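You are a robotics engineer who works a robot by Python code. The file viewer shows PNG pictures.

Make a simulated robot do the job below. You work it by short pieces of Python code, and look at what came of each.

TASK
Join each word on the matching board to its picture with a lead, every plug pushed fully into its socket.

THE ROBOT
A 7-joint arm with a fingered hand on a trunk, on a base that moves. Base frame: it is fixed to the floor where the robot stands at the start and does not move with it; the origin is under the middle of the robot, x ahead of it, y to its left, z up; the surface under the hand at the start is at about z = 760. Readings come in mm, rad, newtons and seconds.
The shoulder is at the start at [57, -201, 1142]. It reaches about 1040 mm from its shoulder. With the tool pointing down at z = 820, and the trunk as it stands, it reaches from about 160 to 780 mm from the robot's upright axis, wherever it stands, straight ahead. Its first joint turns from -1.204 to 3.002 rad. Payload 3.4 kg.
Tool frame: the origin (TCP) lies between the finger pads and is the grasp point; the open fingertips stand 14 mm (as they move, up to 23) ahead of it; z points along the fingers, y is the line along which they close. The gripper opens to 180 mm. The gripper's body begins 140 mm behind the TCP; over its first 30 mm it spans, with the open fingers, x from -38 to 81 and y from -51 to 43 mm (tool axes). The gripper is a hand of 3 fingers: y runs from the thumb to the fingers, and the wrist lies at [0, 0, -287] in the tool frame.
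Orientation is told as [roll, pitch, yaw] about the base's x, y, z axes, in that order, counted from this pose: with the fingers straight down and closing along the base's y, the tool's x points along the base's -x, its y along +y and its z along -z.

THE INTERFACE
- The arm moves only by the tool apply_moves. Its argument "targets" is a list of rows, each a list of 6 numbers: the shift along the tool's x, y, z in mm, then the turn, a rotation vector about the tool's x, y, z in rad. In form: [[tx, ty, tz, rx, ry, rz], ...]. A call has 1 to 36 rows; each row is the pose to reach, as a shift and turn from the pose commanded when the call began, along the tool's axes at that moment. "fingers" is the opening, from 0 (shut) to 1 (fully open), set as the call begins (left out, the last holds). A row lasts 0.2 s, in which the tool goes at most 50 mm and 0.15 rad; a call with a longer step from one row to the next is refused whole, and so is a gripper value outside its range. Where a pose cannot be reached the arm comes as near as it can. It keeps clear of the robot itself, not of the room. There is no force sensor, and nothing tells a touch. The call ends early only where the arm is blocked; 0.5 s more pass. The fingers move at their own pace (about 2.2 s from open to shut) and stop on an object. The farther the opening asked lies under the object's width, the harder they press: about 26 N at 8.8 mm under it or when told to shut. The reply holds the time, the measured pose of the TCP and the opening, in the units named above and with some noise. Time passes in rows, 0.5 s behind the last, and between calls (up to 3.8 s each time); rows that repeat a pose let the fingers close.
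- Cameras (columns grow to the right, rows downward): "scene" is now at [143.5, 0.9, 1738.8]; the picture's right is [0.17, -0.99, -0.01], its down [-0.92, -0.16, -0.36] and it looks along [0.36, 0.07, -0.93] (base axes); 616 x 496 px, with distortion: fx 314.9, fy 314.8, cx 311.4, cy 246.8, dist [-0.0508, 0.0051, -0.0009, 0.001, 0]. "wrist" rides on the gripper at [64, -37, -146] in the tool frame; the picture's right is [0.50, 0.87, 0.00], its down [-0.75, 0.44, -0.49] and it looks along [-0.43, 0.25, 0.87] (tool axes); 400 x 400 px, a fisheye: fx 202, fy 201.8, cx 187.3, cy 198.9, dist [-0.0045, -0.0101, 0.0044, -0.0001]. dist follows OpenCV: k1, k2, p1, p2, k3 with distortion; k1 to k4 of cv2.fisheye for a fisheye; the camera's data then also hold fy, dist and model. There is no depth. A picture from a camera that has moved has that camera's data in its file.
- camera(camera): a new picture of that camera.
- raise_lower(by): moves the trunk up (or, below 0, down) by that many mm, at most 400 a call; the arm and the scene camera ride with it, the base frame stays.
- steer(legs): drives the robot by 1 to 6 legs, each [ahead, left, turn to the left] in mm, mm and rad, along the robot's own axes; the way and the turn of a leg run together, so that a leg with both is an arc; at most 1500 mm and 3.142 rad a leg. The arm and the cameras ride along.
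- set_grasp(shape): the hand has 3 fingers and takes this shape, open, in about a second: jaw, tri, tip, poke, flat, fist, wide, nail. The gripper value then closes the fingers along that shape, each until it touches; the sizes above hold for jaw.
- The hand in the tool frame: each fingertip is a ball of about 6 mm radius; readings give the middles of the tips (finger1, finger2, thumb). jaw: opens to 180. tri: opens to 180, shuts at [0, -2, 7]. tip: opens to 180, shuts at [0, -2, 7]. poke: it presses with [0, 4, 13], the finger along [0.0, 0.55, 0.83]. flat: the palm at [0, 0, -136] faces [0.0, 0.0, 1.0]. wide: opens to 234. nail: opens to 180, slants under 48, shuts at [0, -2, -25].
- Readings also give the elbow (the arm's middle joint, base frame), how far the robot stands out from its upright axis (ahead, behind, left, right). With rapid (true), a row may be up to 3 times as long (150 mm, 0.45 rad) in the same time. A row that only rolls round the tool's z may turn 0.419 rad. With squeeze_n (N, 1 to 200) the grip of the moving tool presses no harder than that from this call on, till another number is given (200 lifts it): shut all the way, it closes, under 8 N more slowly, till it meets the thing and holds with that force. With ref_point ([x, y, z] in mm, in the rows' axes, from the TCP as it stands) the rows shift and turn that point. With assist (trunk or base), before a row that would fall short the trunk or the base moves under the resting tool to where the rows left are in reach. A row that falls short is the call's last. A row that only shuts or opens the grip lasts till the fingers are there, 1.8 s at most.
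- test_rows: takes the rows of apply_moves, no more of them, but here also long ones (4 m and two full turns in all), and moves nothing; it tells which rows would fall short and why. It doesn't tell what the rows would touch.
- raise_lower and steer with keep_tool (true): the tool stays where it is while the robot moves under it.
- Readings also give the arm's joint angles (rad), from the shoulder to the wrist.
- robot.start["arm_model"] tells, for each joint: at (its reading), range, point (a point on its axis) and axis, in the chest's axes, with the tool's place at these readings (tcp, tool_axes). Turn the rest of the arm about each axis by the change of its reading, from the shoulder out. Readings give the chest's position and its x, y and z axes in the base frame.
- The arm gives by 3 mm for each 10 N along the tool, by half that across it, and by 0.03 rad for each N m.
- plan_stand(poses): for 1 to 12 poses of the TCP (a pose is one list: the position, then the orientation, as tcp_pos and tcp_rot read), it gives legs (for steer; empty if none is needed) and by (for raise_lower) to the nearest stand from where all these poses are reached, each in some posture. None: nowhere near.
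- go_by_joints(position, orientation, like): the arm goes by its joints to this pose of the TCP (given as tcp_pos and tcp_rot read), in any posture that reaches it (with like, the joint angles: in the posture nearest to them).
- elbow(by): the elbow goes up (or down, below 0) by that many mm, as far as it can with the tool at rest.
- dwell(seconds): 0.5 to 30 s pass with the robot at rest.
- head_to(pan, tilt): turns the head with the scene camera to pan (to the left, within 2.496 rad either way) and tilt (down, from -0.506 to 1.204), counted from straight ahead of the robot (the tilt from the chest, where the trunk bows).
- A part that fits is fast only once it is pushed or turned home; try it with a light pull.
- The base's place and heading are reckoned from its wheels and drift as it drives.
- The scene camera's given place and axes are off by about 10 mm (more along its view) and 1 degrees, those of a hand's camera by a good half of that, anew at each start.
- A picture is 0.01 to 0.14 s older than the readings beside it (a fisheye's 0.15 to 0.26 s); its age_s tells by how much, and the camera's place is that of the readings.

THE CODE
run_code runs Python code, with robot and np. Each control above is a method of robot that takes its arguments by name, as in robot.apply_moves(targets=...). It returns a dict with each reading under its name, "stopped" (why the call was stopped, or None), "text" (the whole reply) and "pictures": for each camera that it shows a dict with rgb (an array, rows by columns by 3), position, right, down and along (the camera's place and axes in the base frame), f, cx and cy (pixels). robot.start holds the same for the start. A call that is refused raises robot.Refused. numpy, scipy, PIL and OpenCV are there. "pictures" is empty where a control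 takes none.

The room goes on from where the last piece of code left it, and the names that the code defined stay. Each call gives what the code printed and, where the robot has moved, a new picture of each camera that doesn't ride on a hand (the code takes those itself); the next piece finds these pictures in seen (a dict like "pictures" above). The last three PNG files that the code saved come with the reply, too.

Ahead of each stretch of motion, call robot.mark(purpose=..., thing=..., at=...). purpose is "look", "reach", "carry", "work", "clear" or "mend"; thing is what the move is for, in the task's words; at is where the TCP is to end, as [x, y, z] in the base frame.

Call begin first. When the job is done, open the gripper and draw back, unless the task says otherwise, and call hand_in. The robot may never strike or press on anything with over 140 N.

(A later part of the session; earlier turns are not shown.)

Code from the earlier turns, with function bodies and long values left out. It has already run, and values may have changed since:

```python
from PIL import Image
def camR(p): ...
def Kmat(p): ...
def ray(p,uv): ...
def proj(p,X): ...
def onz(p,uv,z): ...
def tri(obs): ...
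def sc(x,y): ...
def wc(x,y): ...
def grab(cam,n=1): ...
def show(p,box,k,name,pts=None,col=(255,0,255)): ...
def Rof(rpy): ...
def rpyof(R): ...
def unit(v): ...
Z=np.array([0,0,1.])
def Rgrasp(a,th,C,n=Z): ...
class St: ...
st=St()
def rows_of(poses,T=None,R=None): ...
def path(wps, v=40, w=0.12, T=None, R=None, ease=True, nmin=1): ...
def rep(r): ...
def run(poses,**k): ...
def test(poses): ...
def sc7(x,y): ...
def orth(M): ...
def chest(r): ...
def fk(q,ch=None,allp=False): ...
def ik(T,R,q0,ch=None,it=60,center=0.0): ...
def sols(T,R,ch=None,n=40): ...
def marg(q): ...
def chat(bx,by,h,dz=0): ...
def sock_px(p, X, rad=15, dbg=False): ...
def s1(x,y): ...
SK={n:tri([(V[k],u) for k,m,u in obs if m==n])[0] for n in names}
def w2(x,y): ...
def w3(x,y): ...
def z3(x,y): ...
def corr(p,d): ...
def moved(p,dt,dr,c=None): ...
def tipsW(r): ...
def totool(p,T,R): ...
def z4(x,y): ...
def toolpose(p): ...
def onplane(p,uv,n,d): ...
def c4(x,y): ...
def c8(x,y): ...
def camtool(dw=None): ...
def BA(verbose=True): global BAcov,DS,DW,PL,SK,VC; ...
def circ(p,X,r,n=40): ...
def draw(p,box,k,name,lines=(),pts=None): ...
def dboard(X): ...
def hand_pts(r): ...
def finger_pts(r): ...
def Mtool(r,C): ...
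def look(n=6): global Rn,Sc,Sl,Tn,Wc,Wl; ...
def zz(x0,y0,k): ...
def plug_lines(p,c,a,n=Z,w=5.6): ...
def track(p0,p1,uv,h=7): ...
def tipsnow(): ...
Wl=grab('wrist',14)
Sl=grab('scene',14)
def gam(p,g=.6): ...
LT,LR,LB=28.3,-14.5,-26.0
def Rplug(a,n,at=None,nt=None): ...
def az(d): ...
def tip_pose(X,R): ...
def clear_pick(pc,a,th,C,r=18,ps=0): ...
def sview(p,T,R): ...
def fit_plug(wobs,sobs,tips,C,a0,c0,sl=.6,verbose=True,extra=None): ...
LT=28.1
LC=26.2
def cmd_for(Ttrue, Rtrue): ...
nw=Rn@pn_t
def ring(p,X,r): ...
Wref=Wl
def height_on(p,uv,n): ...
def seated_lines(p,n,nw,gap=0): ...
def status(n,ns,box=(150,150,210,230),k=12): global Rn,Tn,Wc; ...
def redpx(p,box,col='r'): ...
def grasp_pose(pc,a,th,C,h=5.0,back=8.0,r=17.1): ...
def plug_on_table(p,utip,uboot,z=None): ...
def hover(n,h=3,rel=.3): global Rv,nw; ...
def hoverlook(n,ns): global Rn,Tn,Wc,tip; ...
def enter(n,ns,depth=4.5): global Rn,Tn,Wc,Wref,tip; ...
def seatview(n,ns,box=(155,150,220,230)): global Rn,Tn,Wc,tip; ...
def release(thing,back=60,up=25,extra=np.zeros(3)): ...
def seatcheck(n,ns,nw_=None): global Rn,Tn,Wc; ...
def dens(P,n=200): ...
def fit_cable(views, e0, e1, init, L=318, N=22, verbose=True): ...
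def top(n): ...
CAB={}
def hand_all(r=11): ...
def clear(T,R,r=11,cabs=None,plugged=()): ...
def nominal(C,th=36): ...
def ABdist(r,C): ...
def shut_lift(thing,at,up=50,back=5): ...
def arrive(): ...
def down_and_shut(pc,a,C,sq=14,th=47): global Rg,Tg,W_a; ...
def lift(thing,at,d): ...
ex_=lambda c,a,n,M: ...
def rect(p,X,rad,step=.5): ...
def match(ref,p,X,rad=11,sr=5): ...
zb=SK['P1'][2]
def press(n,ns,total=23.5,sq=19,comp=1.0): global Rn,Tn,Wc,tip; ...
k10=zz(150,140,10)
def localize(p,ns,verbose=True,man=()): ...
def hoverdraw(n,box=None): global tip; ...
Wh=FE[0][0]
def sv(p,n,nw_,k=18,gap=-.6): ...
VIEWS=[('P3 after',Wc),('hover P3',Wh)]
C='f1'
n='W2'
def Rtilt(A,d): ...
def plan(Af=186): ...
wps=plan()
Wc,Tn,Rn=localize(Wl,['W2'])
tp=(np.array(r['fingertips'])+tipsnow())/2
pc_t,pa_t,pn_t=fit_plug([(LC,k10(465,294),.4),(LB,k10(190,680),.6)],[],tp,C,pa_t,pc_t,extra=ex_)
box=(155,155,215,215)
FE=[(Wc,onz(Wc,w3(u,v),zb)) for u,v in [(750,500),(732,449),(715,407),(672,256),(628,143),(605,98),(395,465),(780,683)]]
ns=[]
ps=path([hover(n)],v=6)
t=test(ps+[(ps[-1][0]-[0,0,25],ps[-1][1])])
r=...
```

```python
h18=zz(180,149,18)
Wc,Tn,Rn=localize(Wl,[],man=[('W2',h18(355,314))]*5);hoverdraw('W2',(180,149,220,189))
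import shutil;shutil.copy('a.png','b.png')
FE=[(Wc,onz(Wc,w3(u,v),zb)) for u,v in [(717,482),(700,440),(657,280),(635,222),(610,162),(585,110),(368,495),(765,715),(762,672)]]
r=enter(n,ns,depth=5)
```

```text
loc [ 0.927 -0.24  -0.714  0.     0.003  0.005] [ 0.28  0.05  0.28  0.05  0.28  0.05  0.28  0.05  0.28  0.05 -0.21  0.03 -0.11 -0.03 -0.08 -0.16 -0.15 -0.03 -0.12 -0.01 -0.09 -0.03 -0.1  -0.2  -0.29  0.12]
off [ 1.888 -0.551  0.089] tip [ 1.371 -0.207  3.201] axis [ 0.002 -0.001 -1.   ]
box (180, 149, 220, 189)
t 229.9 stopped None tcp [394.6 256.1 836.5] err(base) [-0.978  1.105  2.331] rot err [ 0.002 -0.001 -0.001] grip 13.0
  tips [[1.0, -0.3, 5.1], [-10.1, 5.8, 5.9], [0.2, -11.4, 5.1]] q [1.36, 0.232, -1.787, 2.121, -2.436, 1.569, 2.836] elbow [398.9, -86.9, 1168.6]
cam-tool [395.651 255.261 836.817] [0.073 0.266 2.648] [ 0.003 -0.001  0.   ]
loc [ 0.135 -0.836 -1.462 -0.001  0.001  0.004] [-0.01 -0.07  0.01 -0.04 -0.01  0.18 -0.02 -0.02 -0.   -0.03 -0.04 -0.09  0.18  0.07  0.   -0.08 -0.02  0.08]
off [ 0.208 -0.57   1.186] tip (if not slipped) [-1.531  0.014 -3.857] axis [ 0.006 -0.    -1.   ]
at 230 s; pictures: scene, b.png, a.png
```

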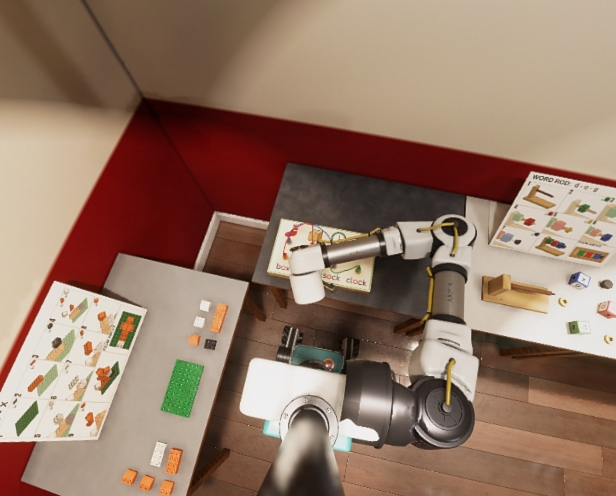

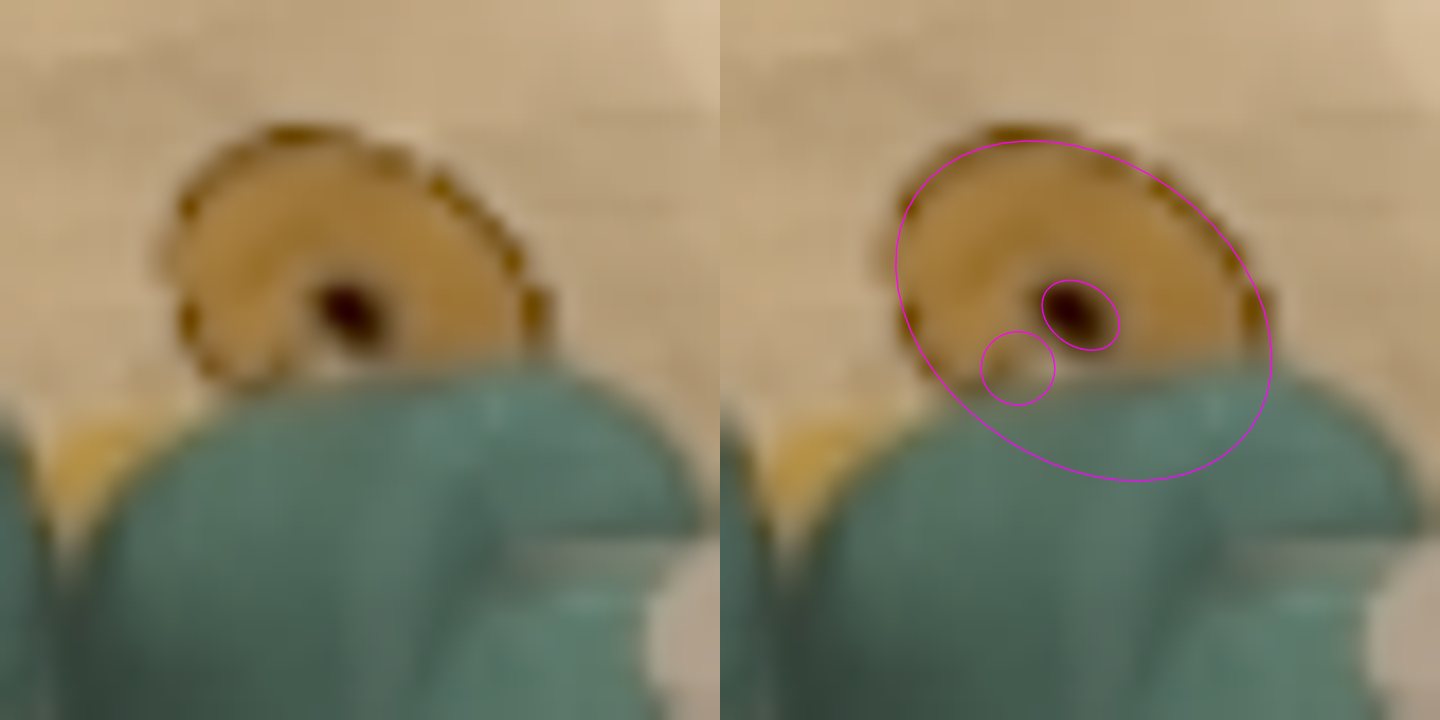

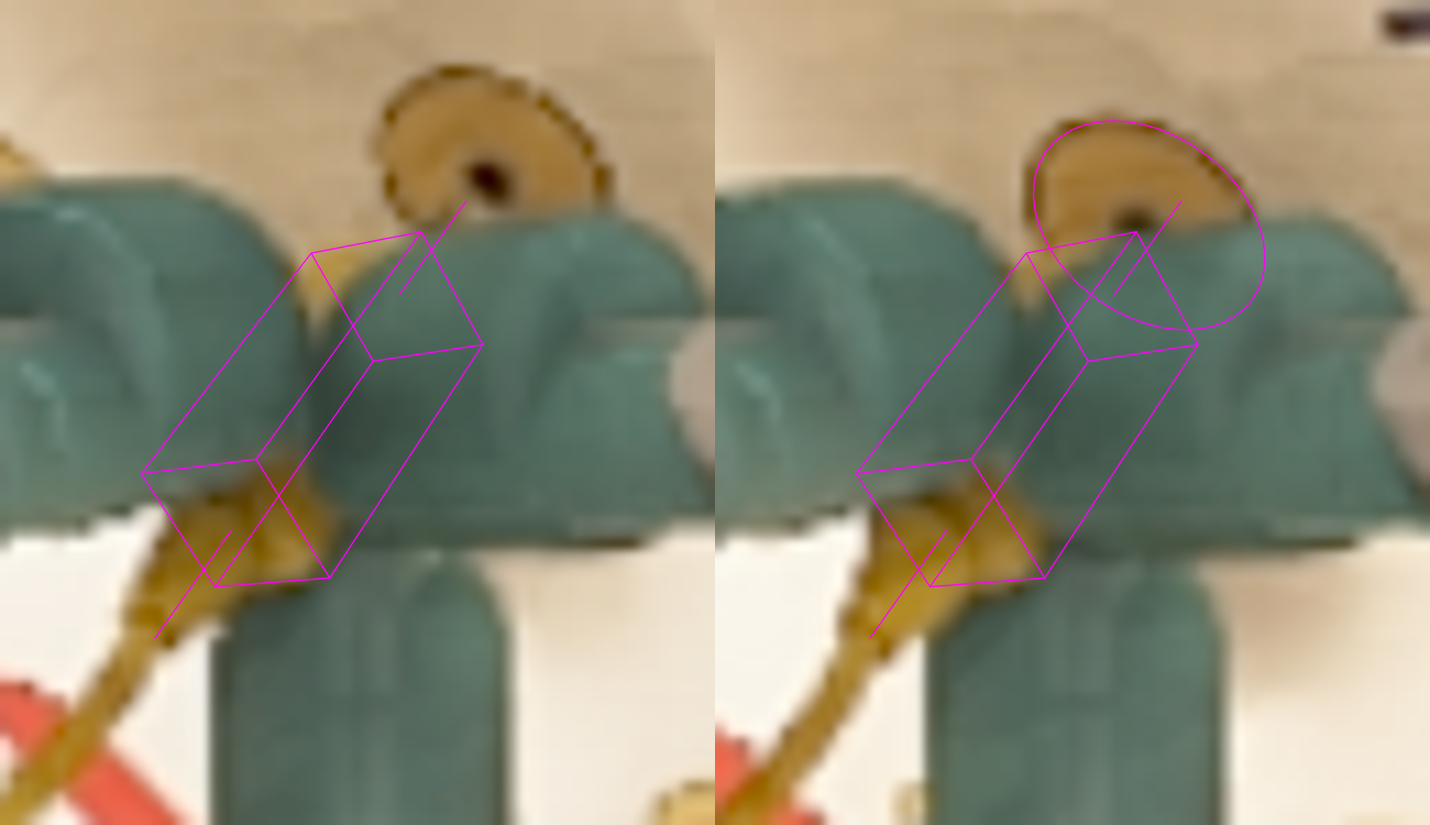

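```python
look(12);Wc,Tn,Rn=localize(Wl,ns);tip=Tn+Rn@(pc_t+LT*pa_t);print('off',Tn-st.T,'tip',tip-SK[n])
box=(180,155,210,180)
Image.fromarray(np.hstack([show(gam(Wl),box,26,None),draw(gam(Wl),box,26,None,[ring(Wc,SK[n],10.7),ring(Wc,SK[n],2.2),circ(camtool(),pc_t+LC*pa_t,1.9)])])).save('a.png')
Image.fromarray(np.hstack([show(gam(Wref),(160,185,195,220),22,None),show(gam(Wl),(160,185,195,220),22,None)])).save('b.png')
print(tipsnow())
```

```text
cam-tool [395.651 255.261 836.817] [0.073 0.266 2.648] [ 0.003 -0.001  0.   ]
loc [ 0.135 -0.836 -1.461 -0.001  0.001  0.004] [-0.01 -0.07  0.01 -0.04 -0.01  0.18 -0.02 -0.02 -0.   -0.03 -0.04 -0.09  0.18  0.07  0.   -0.08 -0.02  0.08]
off [ 0.209 -0.57   1.187] tip [-1.531  0.013 -3.856]
[[  1.528  -0.576   4.211]
 [ -9.34    6.055   5.596]
 [  0.538 -11.576   4.349]]
at 230 s; pictures: scene, a.png, b.png
```

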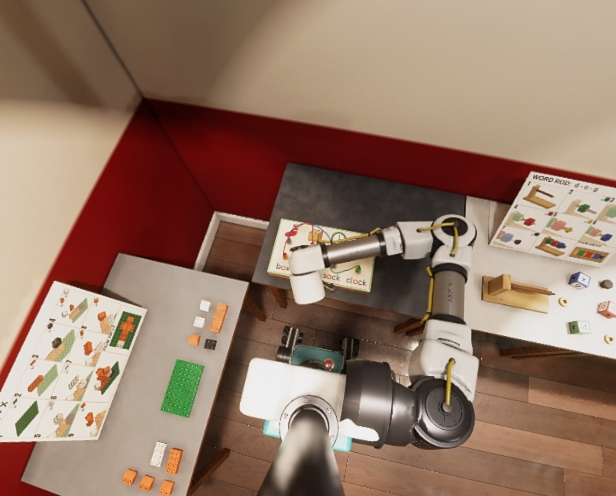

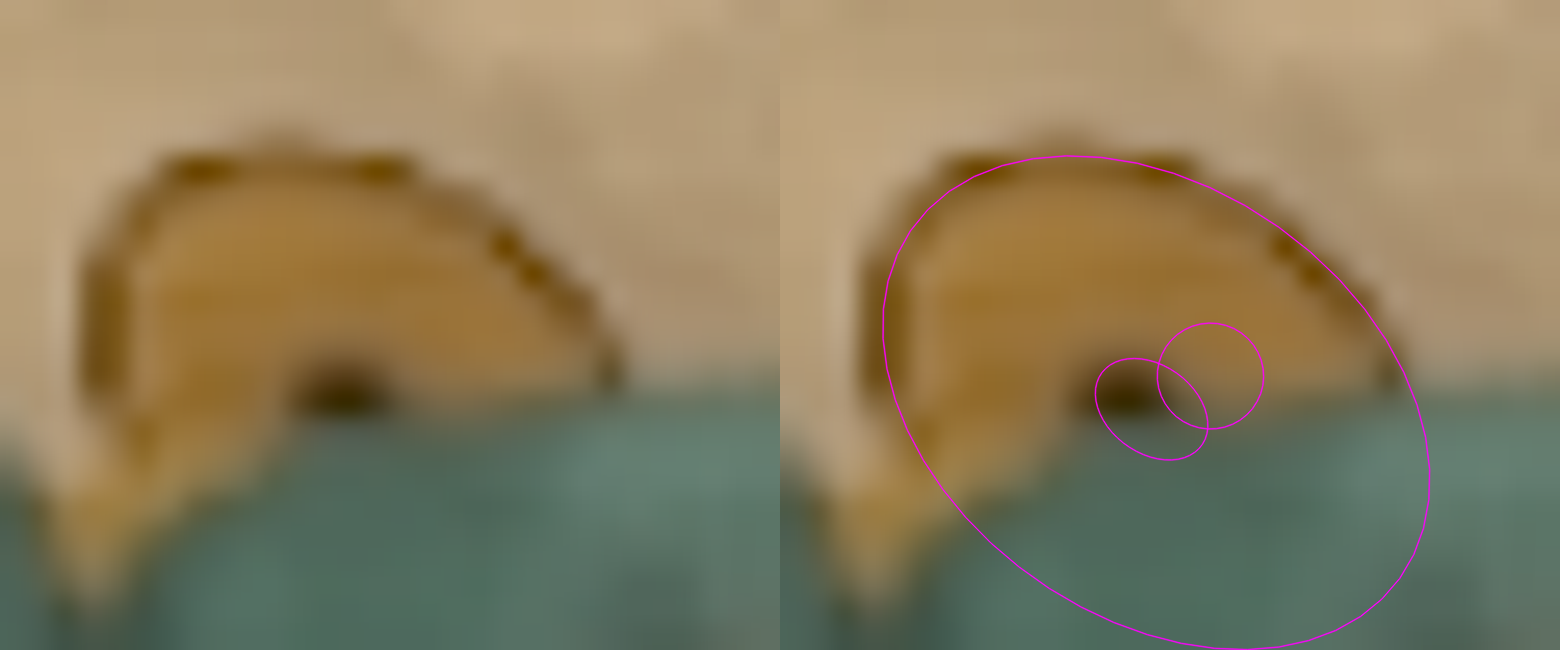

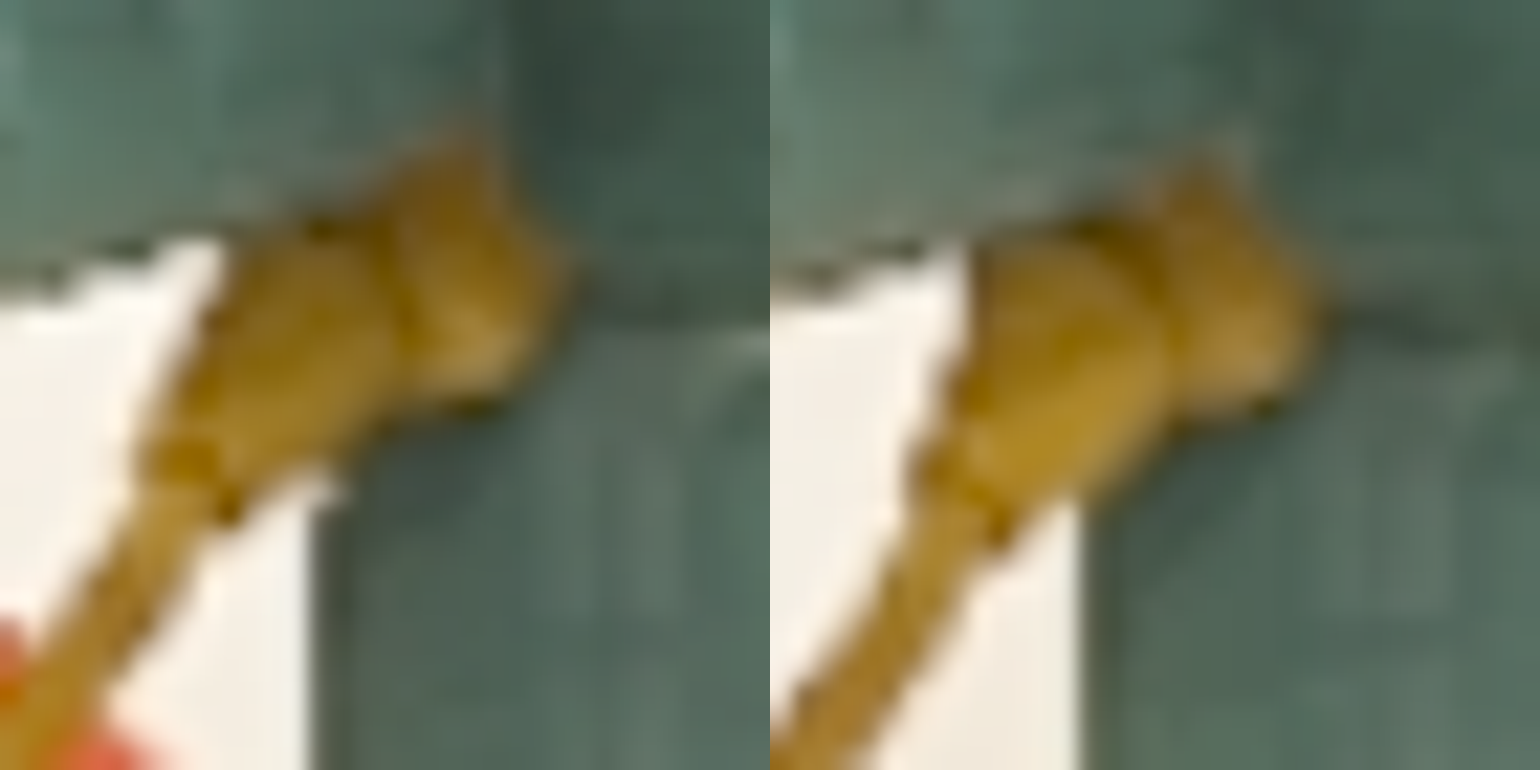

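```python
e=tip-SK[n];Wref2=Wl
p0=(st.T-np.r_[e[:2]*1.1,0],st.R)
ps=[p0]+path([(p0[0]-[0,0,4],st.R)],v=2,T=p0[0])
r=run(ps+[ps[-1]]*2);print('AB',ABdist(r,C))
look(8);Wc,Tn,Rn=localize(Wl,ns);tip=Tn+Rn@(pc_t+LT*pa_t);print('off',Tn-st.T,'tip',tip-SK[n])
L=plug_lines(camtool(),pc_t,pa_t,pn_t);box=(155,150,220,225)
Image.fromarray(np.hstack([draw(gam(Wref2),box,11,None,L),draw(gam(Wl),box,11,None,L+[ring(Wc,SK[n],10.7)])])).save('a.png')
```

```text
t 231.5 stopped None tcp [395.4 255.8 832.8] err(base) [-1.862  0.819  2.631] rot err [ 0.004 -0.002 -0.001] grip 13.9
  tips [[1.0, -0.3, 5.1], [-11.4, 4.7, 5.8], [0.2, -11.4, 5.1]] q [1.351, 0.234, -1.792, 2.115, -2.445, 1.564, 2.834] elbow [397.3, -85.7, 1164.8]
AB 19.855981466550578
cam-tool [395.521 255.727 830.2  ] [-1.741  0.747  0.031] [ 0.001 -0.     0.001]
loc [ 1.035 -0.993  1.049  0.     0.     0.003] [-0.01  0.02  0.02  0.03 -0.09 -0.11 -0.04  0.    0.03 -0.02  0.02  0.03  0.06  0.05  0.04 -0.06 -0.02  0.08]
off [-0.706 -0.246  1.079] tip [-0.746  0.29  -7.961]
at 231 s; pictures: scene, a.png
```

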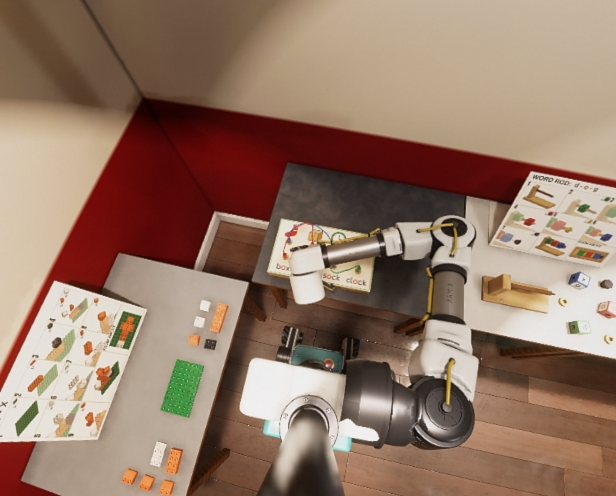

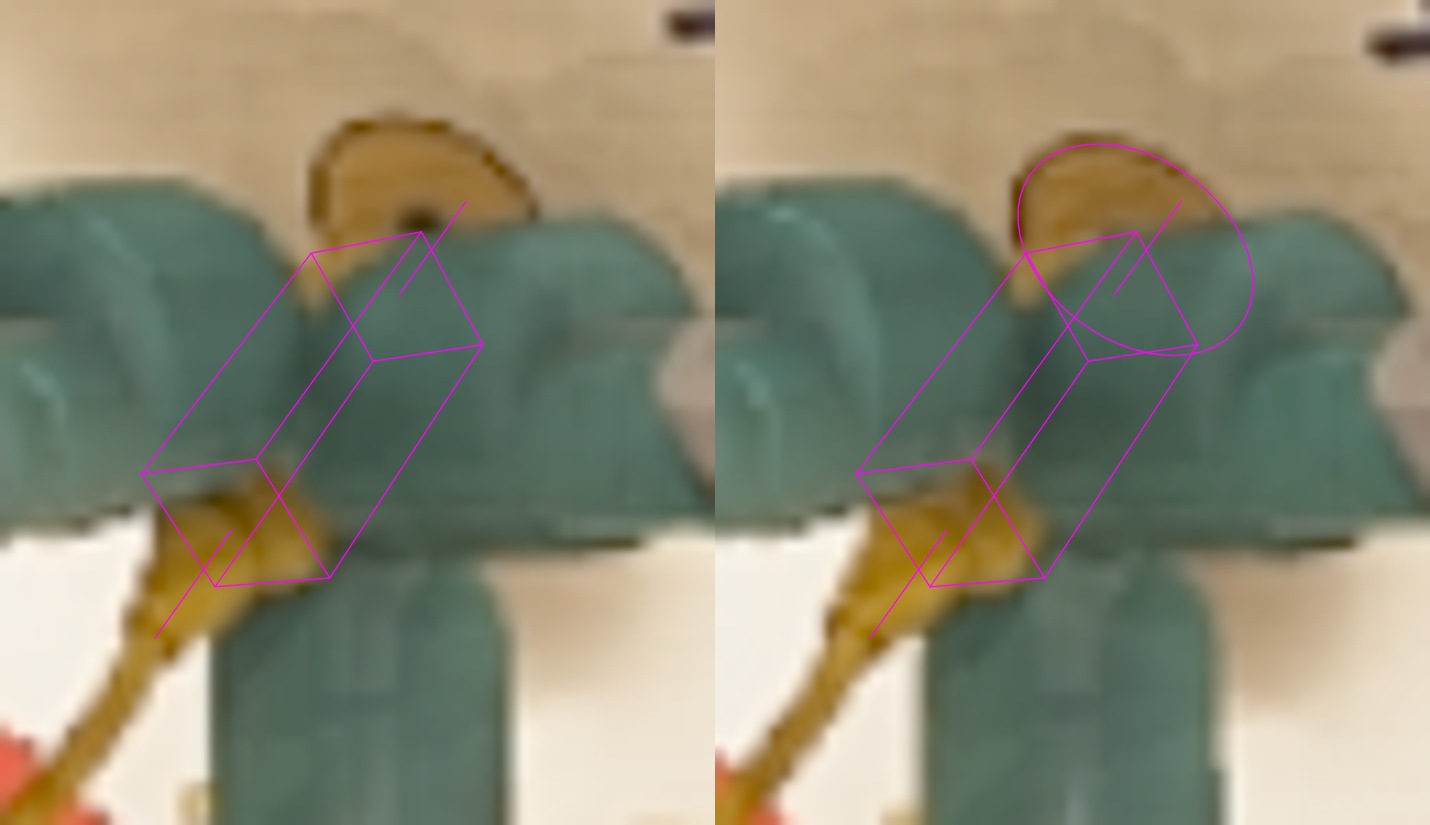

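```python
r=press(n,ns,total=21.0,sq=18,comp=1.5);print('AB',ABdist(r,C))
Image.fromarray(np.hstack([draw(gam(Wl),(145,150,210,230),11,None),draw(gam(Wl),(145,150,210,230),11,None,seated_lines(Wc,n,Rn@pn_t,-.6)+[ring(Wc,SK[n],10.7)])])).save('a.png')
```

```text
every row is in reach
fingertips at the last pose, as now bent (base frame): [[401.0, 254.0, 812.0], [406.0, 266.0, 816.0], [408.0, 246.0, 816.0]]
t 234.1 stopped None tcp [396.4 255.3 825.7] err(base) [-2.803  0.347  8.57 ] rot err [ 0.003 -0.002  0.004] grip 15.1
  tips [[1.0, -0.3, 5.1], [-9.9, 4.7, 4.7], [0.2, -11.4, 5.1]] q [1.339, 0.237, -1.801, 2.103, -2.463, 1.55, 2.827] elbow [391.6, -88.7, 1158.1]
cam-tool [395.571 254.516 824.435] [-3.632 -0.437  7.305] [ 0.003 -0.002  0.004]
loc [ 1.352 -0.139 -0.579  0.001  0.002  0.003] [-0.01  0.08  0.   -0.05 -0.02 -0.06 -0.03 -0.02  0.01 -0.01 -0.01 -0.03  0.38  0.12 -0.05 -0.04 -0.07  0.04]
off [-2.28  -0.576  6.726] tip (if not slipped) [ -0.38    0.078 -15.345] axis [ 0.006  0.002 -1.   ]
AB 19.009997369805184
at 234 s; pictures: scene, a.png
```

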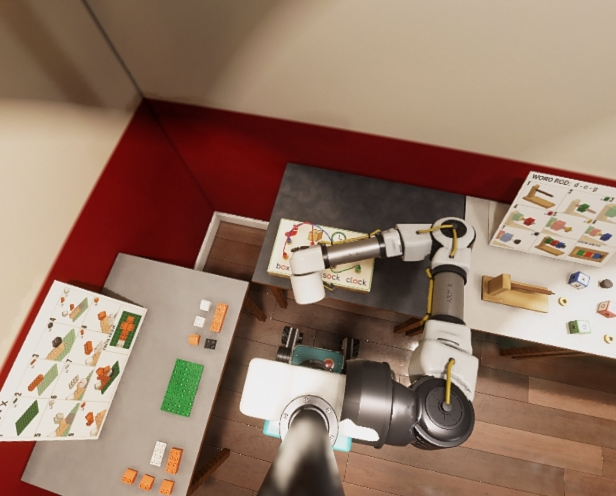

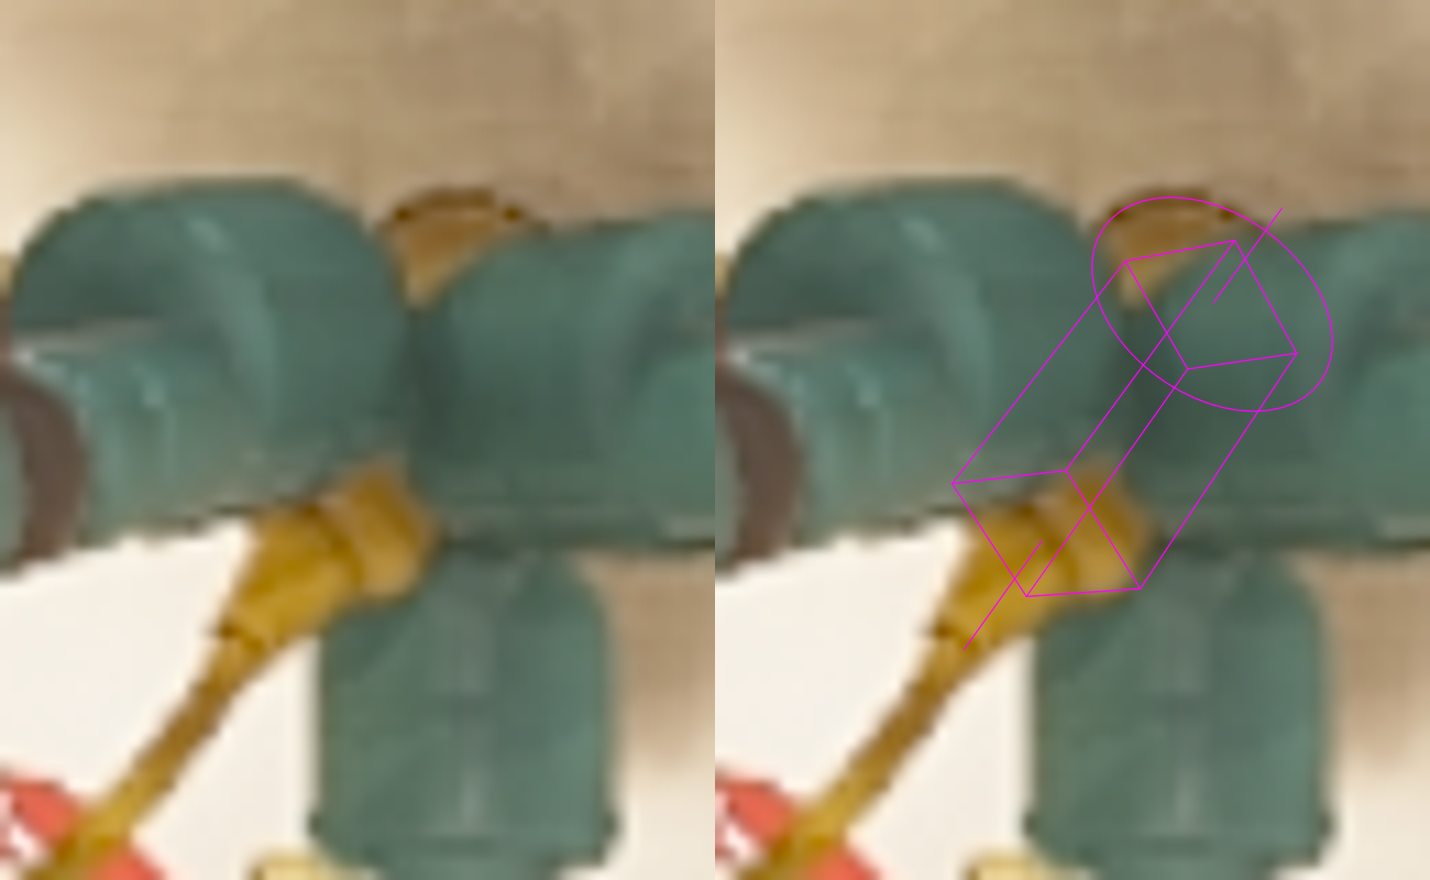

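```python
print(height_on(Wc,zz(145,150,11)(240,643),n))
show(Wl,(0,0,400,400),3,'b.png');show(Sl,(250,150,460,330),6,'c.png')
```

```text
(np.float64(39.89), 0.72)
at 234 s; pictures: b.png, c.png
```

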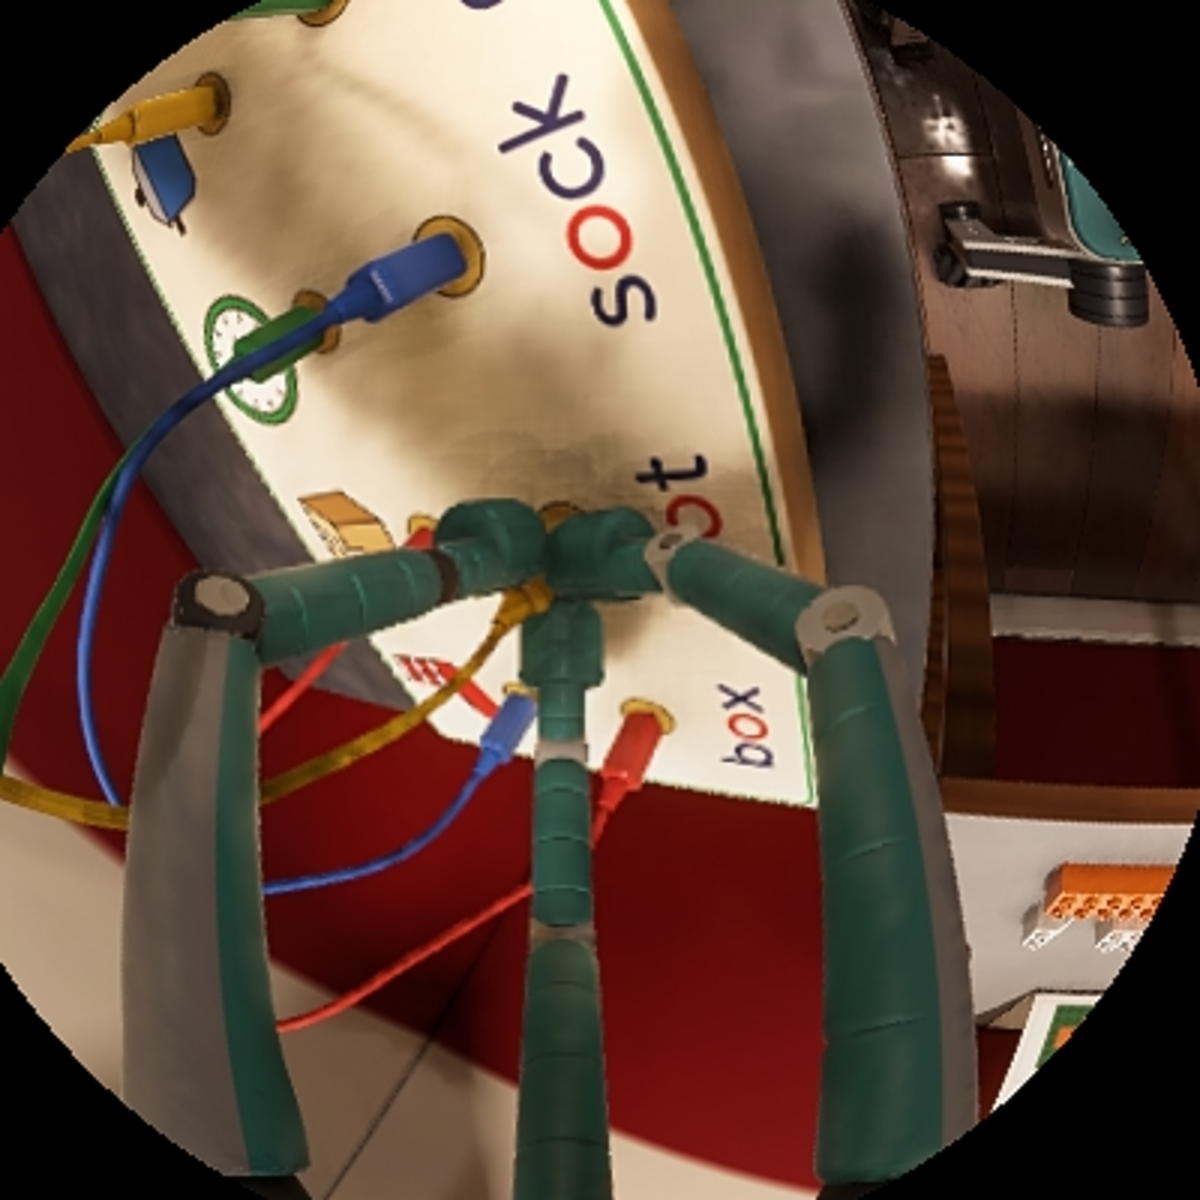

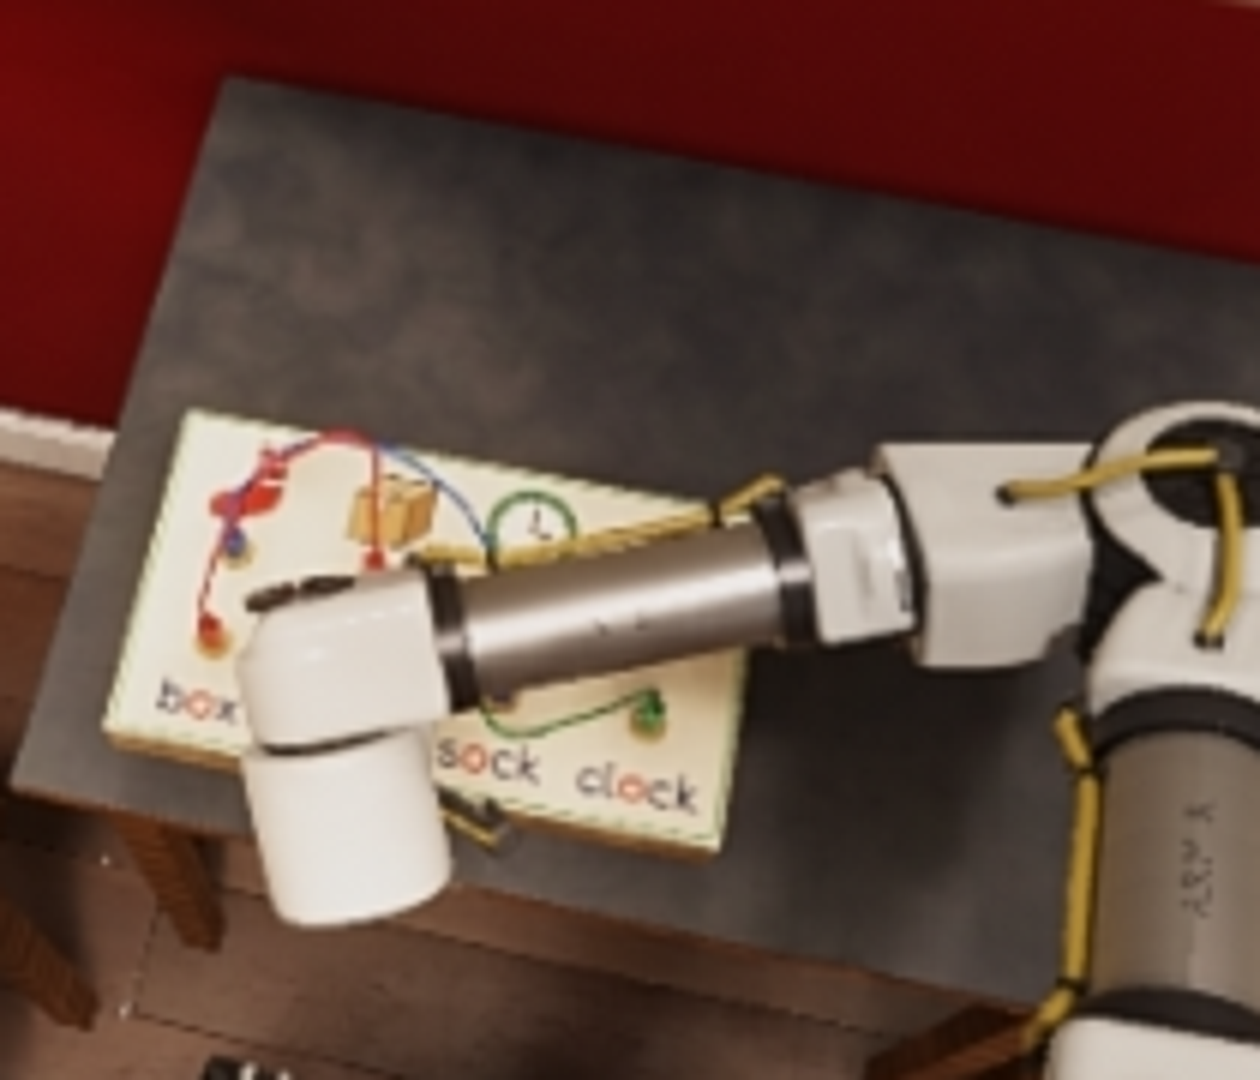

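```python
Uw=[w3(*u) for u in [(495,640),(465,678),(420,715),(360,752),(300,783),(268,795),(120,817),(60,806),(10,788),(85,142)]]
init=np.array([SK['W2']+[0,0,40],(410,250,880),(415,220,935),(430,170,955),(450,115,925),(460,88,875),SK['P4']+[0,0,40]])
CAB['y']=fit_cable([(Wc,Uw,1.)],top('W2'),top('P4'),init)
pl=list(SK)
print('now',clear(Tn,Rn,11,plugged=pl))
def seq(d1,d2,d3):
    return path([(Tn+d1,st.R),(Tn+d2,st.R),(Tn+d3,st.R)],v=15,T=Tn)
for d1,d2,d3 in [((-13,0,20),(-35,12,45),(-55,25,80)),((-15,2,15),(-40,18,35),(-60,35,75)),((-14,2,18),(-35,20,45),(-45,40,90))]:
    ps=seq(*map(np.array,(d1,d2,d3)))
    print(d3)
    for T,R in ps: print('  ',(T-Tn).round(),{k:v for k,v in clear(T,R,20,plugged=pl).items() if v<30})
    t=test(ps)
```

```text
rms 0.29
[[409. 257. 840.]
 [409. 256. 855.]
 [410. 254. 870.]
 [412. 249. 884.]
 [414. 243. 898.]
 [416. 236. 911.]
 [419. 228. 923.]
 [423. 217. 933.]
 [427. 205. 941.]
 [431. 192. 947.]
 [436. 178. 950.]
 [441. 163. 950.]
 [445. 149. 948.]
 [449. 135. 942.]
 [453. 123. 934.]
 [456. 112. 924.]
 [458. 104. 912.]
 [460.  96. 898.]
 [462.  91. 884.]
 [462.  87. 870.]
 [463.  85. 855.]
 [463.  84. 840.]]
now {'r': 49, 'b': 36, 'g': 15, 'y': 10, 'P1': 77, 'P2': 42, 'P3': 65, 'P4': 133, 'W1': 45, 'W2': -4, 'W3': 39, 'W4': 117}
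(-55, 25, 80)
   [-4.  0.  6.] {'g': 12, 'y': 12, 'W2': 3}
   [-12.   0.  18.] {'g': 8, 'y': 11, 'W2': 5}
   [-21.   2.  29.] {'g': 8, 'y': 14, 'W2': 13}
   [-30.   9.  39.] {'g': 16, 'y': 17, 'W2': 23}
   [-38.  14.  50.] {'g': 25, 'y': 23}
   [-45.  18.  61.] {}
   [-52.  23.  74.] {}
   [-55.  25.  80.] {}
every row is in reach
fingertips at the last pose, as now bent (base frame): [[343.0, 279.0, 899.0], [348.0, 289.0, 903.0], [350.0, 271.0, 902.0]]
(-60, 35, 75)
   [-5.  0.  6.] {'g': 13, 'y': 12, 'W2': 3}
   [-16.   2.  16.] {'g': 12, 'y': 12, 'W2': 6}
   [-27.   8.  24.] {'g': 15, 'y': 15, 'W2': 13}
   [-37.  16.  32.] {'g': 24, 'y': 21, 'W2': 22}
   [-45.  22.  42.] {'y': 29}
   [-52.  28.  54.] {}
   [-58.  33.  68.] {}
   [-60.  35.  75.] {}
every row is in reach
fingertips at the last pose, as now bent (base frame): [[338.0, 289.0, 894.0], [343.0, 299.0, 898.0], [345.0, 281.0, 897.0]]
(-45, 40, 90)
   [-4.  0.  6.] {'g': 12, 'y': 12, 'W2': 3}
   [-13.   2.  17.] {'g': 10, 'y': 10, 'W2': 4}
   [-21.   6.  26.] {'g': 12, 'y': 12, 'W2': 10}
   [-30.  13.  36.] {'g': 20, 'y': 14, 'W2': 20}
   [-35.  21.  46.] {'y': 20}
   [-39.  26.  58.] {'y': 26}
   [-43.  32.  70.] {}
   [-45.  37.  83.] {}
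   [-45.  40.  90.] {}
every row is in reach
fingertips at the last pose, as now bent (base frame): [[353.0, 294.0, 909.0], [358.0, 304.0, 913.0], [360.0, 286.0, 912.0]]
at 234 s; pictures: scene
```

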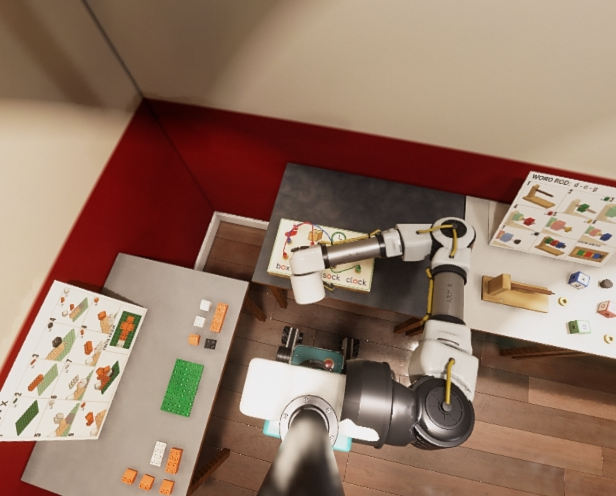

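```python
off=Tn-st.T
r=run(path([(st.T+np.r_[off[:2]*.7,off[2]-.5],st.R)],v=4))
T0=st.T.copy();Te=T0+[-52,25,62]
robot.mark(purpose='clear',thing='yellow plug in the socket of the word pot',at=Te.tolist())
ps=[(st.T,st.R)]*2+path([(T0+[-15,1,16],st.R),(T0+[-38,15,36],st.R),(Te,st.R)],v=16)
r=run(ps+[ps[-1]]*3,fingers=32/180)
seatcheck(n,ns)
Image.fromarray(sv(Wc,n,nw)).save('a.png');VIEWS.append(('W2 after',Wc))
```

```text
t 235.1 stopped None tcp [396.8 254.1 826.5] err(base) [-0.807 -0.45   3.143] rot err [0.002 0.001 0.001] grip 14.6
  tips [[1.0, -0.3, 5.1], [-9.9, 4.7, 4.7], [0.2, -11.4, 5.1]] q [1.339, 0.236, -1.796, 2.105, -2.457, 1.555, 2.827] elbow [393.2, -85.5, 1158.6]
t 239.1 stopped None tcp [347.1 279.7 883.5] err(base) [ 1.493  0.15  -1.857] rot err [0.002 0.001 0.001] grip 32.9
  tips [[20.0, 10.9, 7.6], [-19.7, 11.1, 7.2], [-0.2, -22.2, 7.9]] q [1.377, 0.108, -1.703, 2.196, -2.346, 1.744, 2.932] elbow [402.5, -38.0, 1174.4]
cam-tool [346.407 279.736 882.707] [ 0.8    0.186 -2.649] [0.001 0.001 0.001]
loc [ 1.316 -0.159  1.802 -0.001 -0.     0.002] [ 0.05  0.03  0.07  0.   -0.04 -0.07 -0.08 -0.   -0.03  0.02 -0.01  0.04  0.01  0.  ]
box (136, 109, 186, 169)
box (136, 114, 186, 164)
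at 239 s; pictures: scene, b.png, c.png, a.png
```

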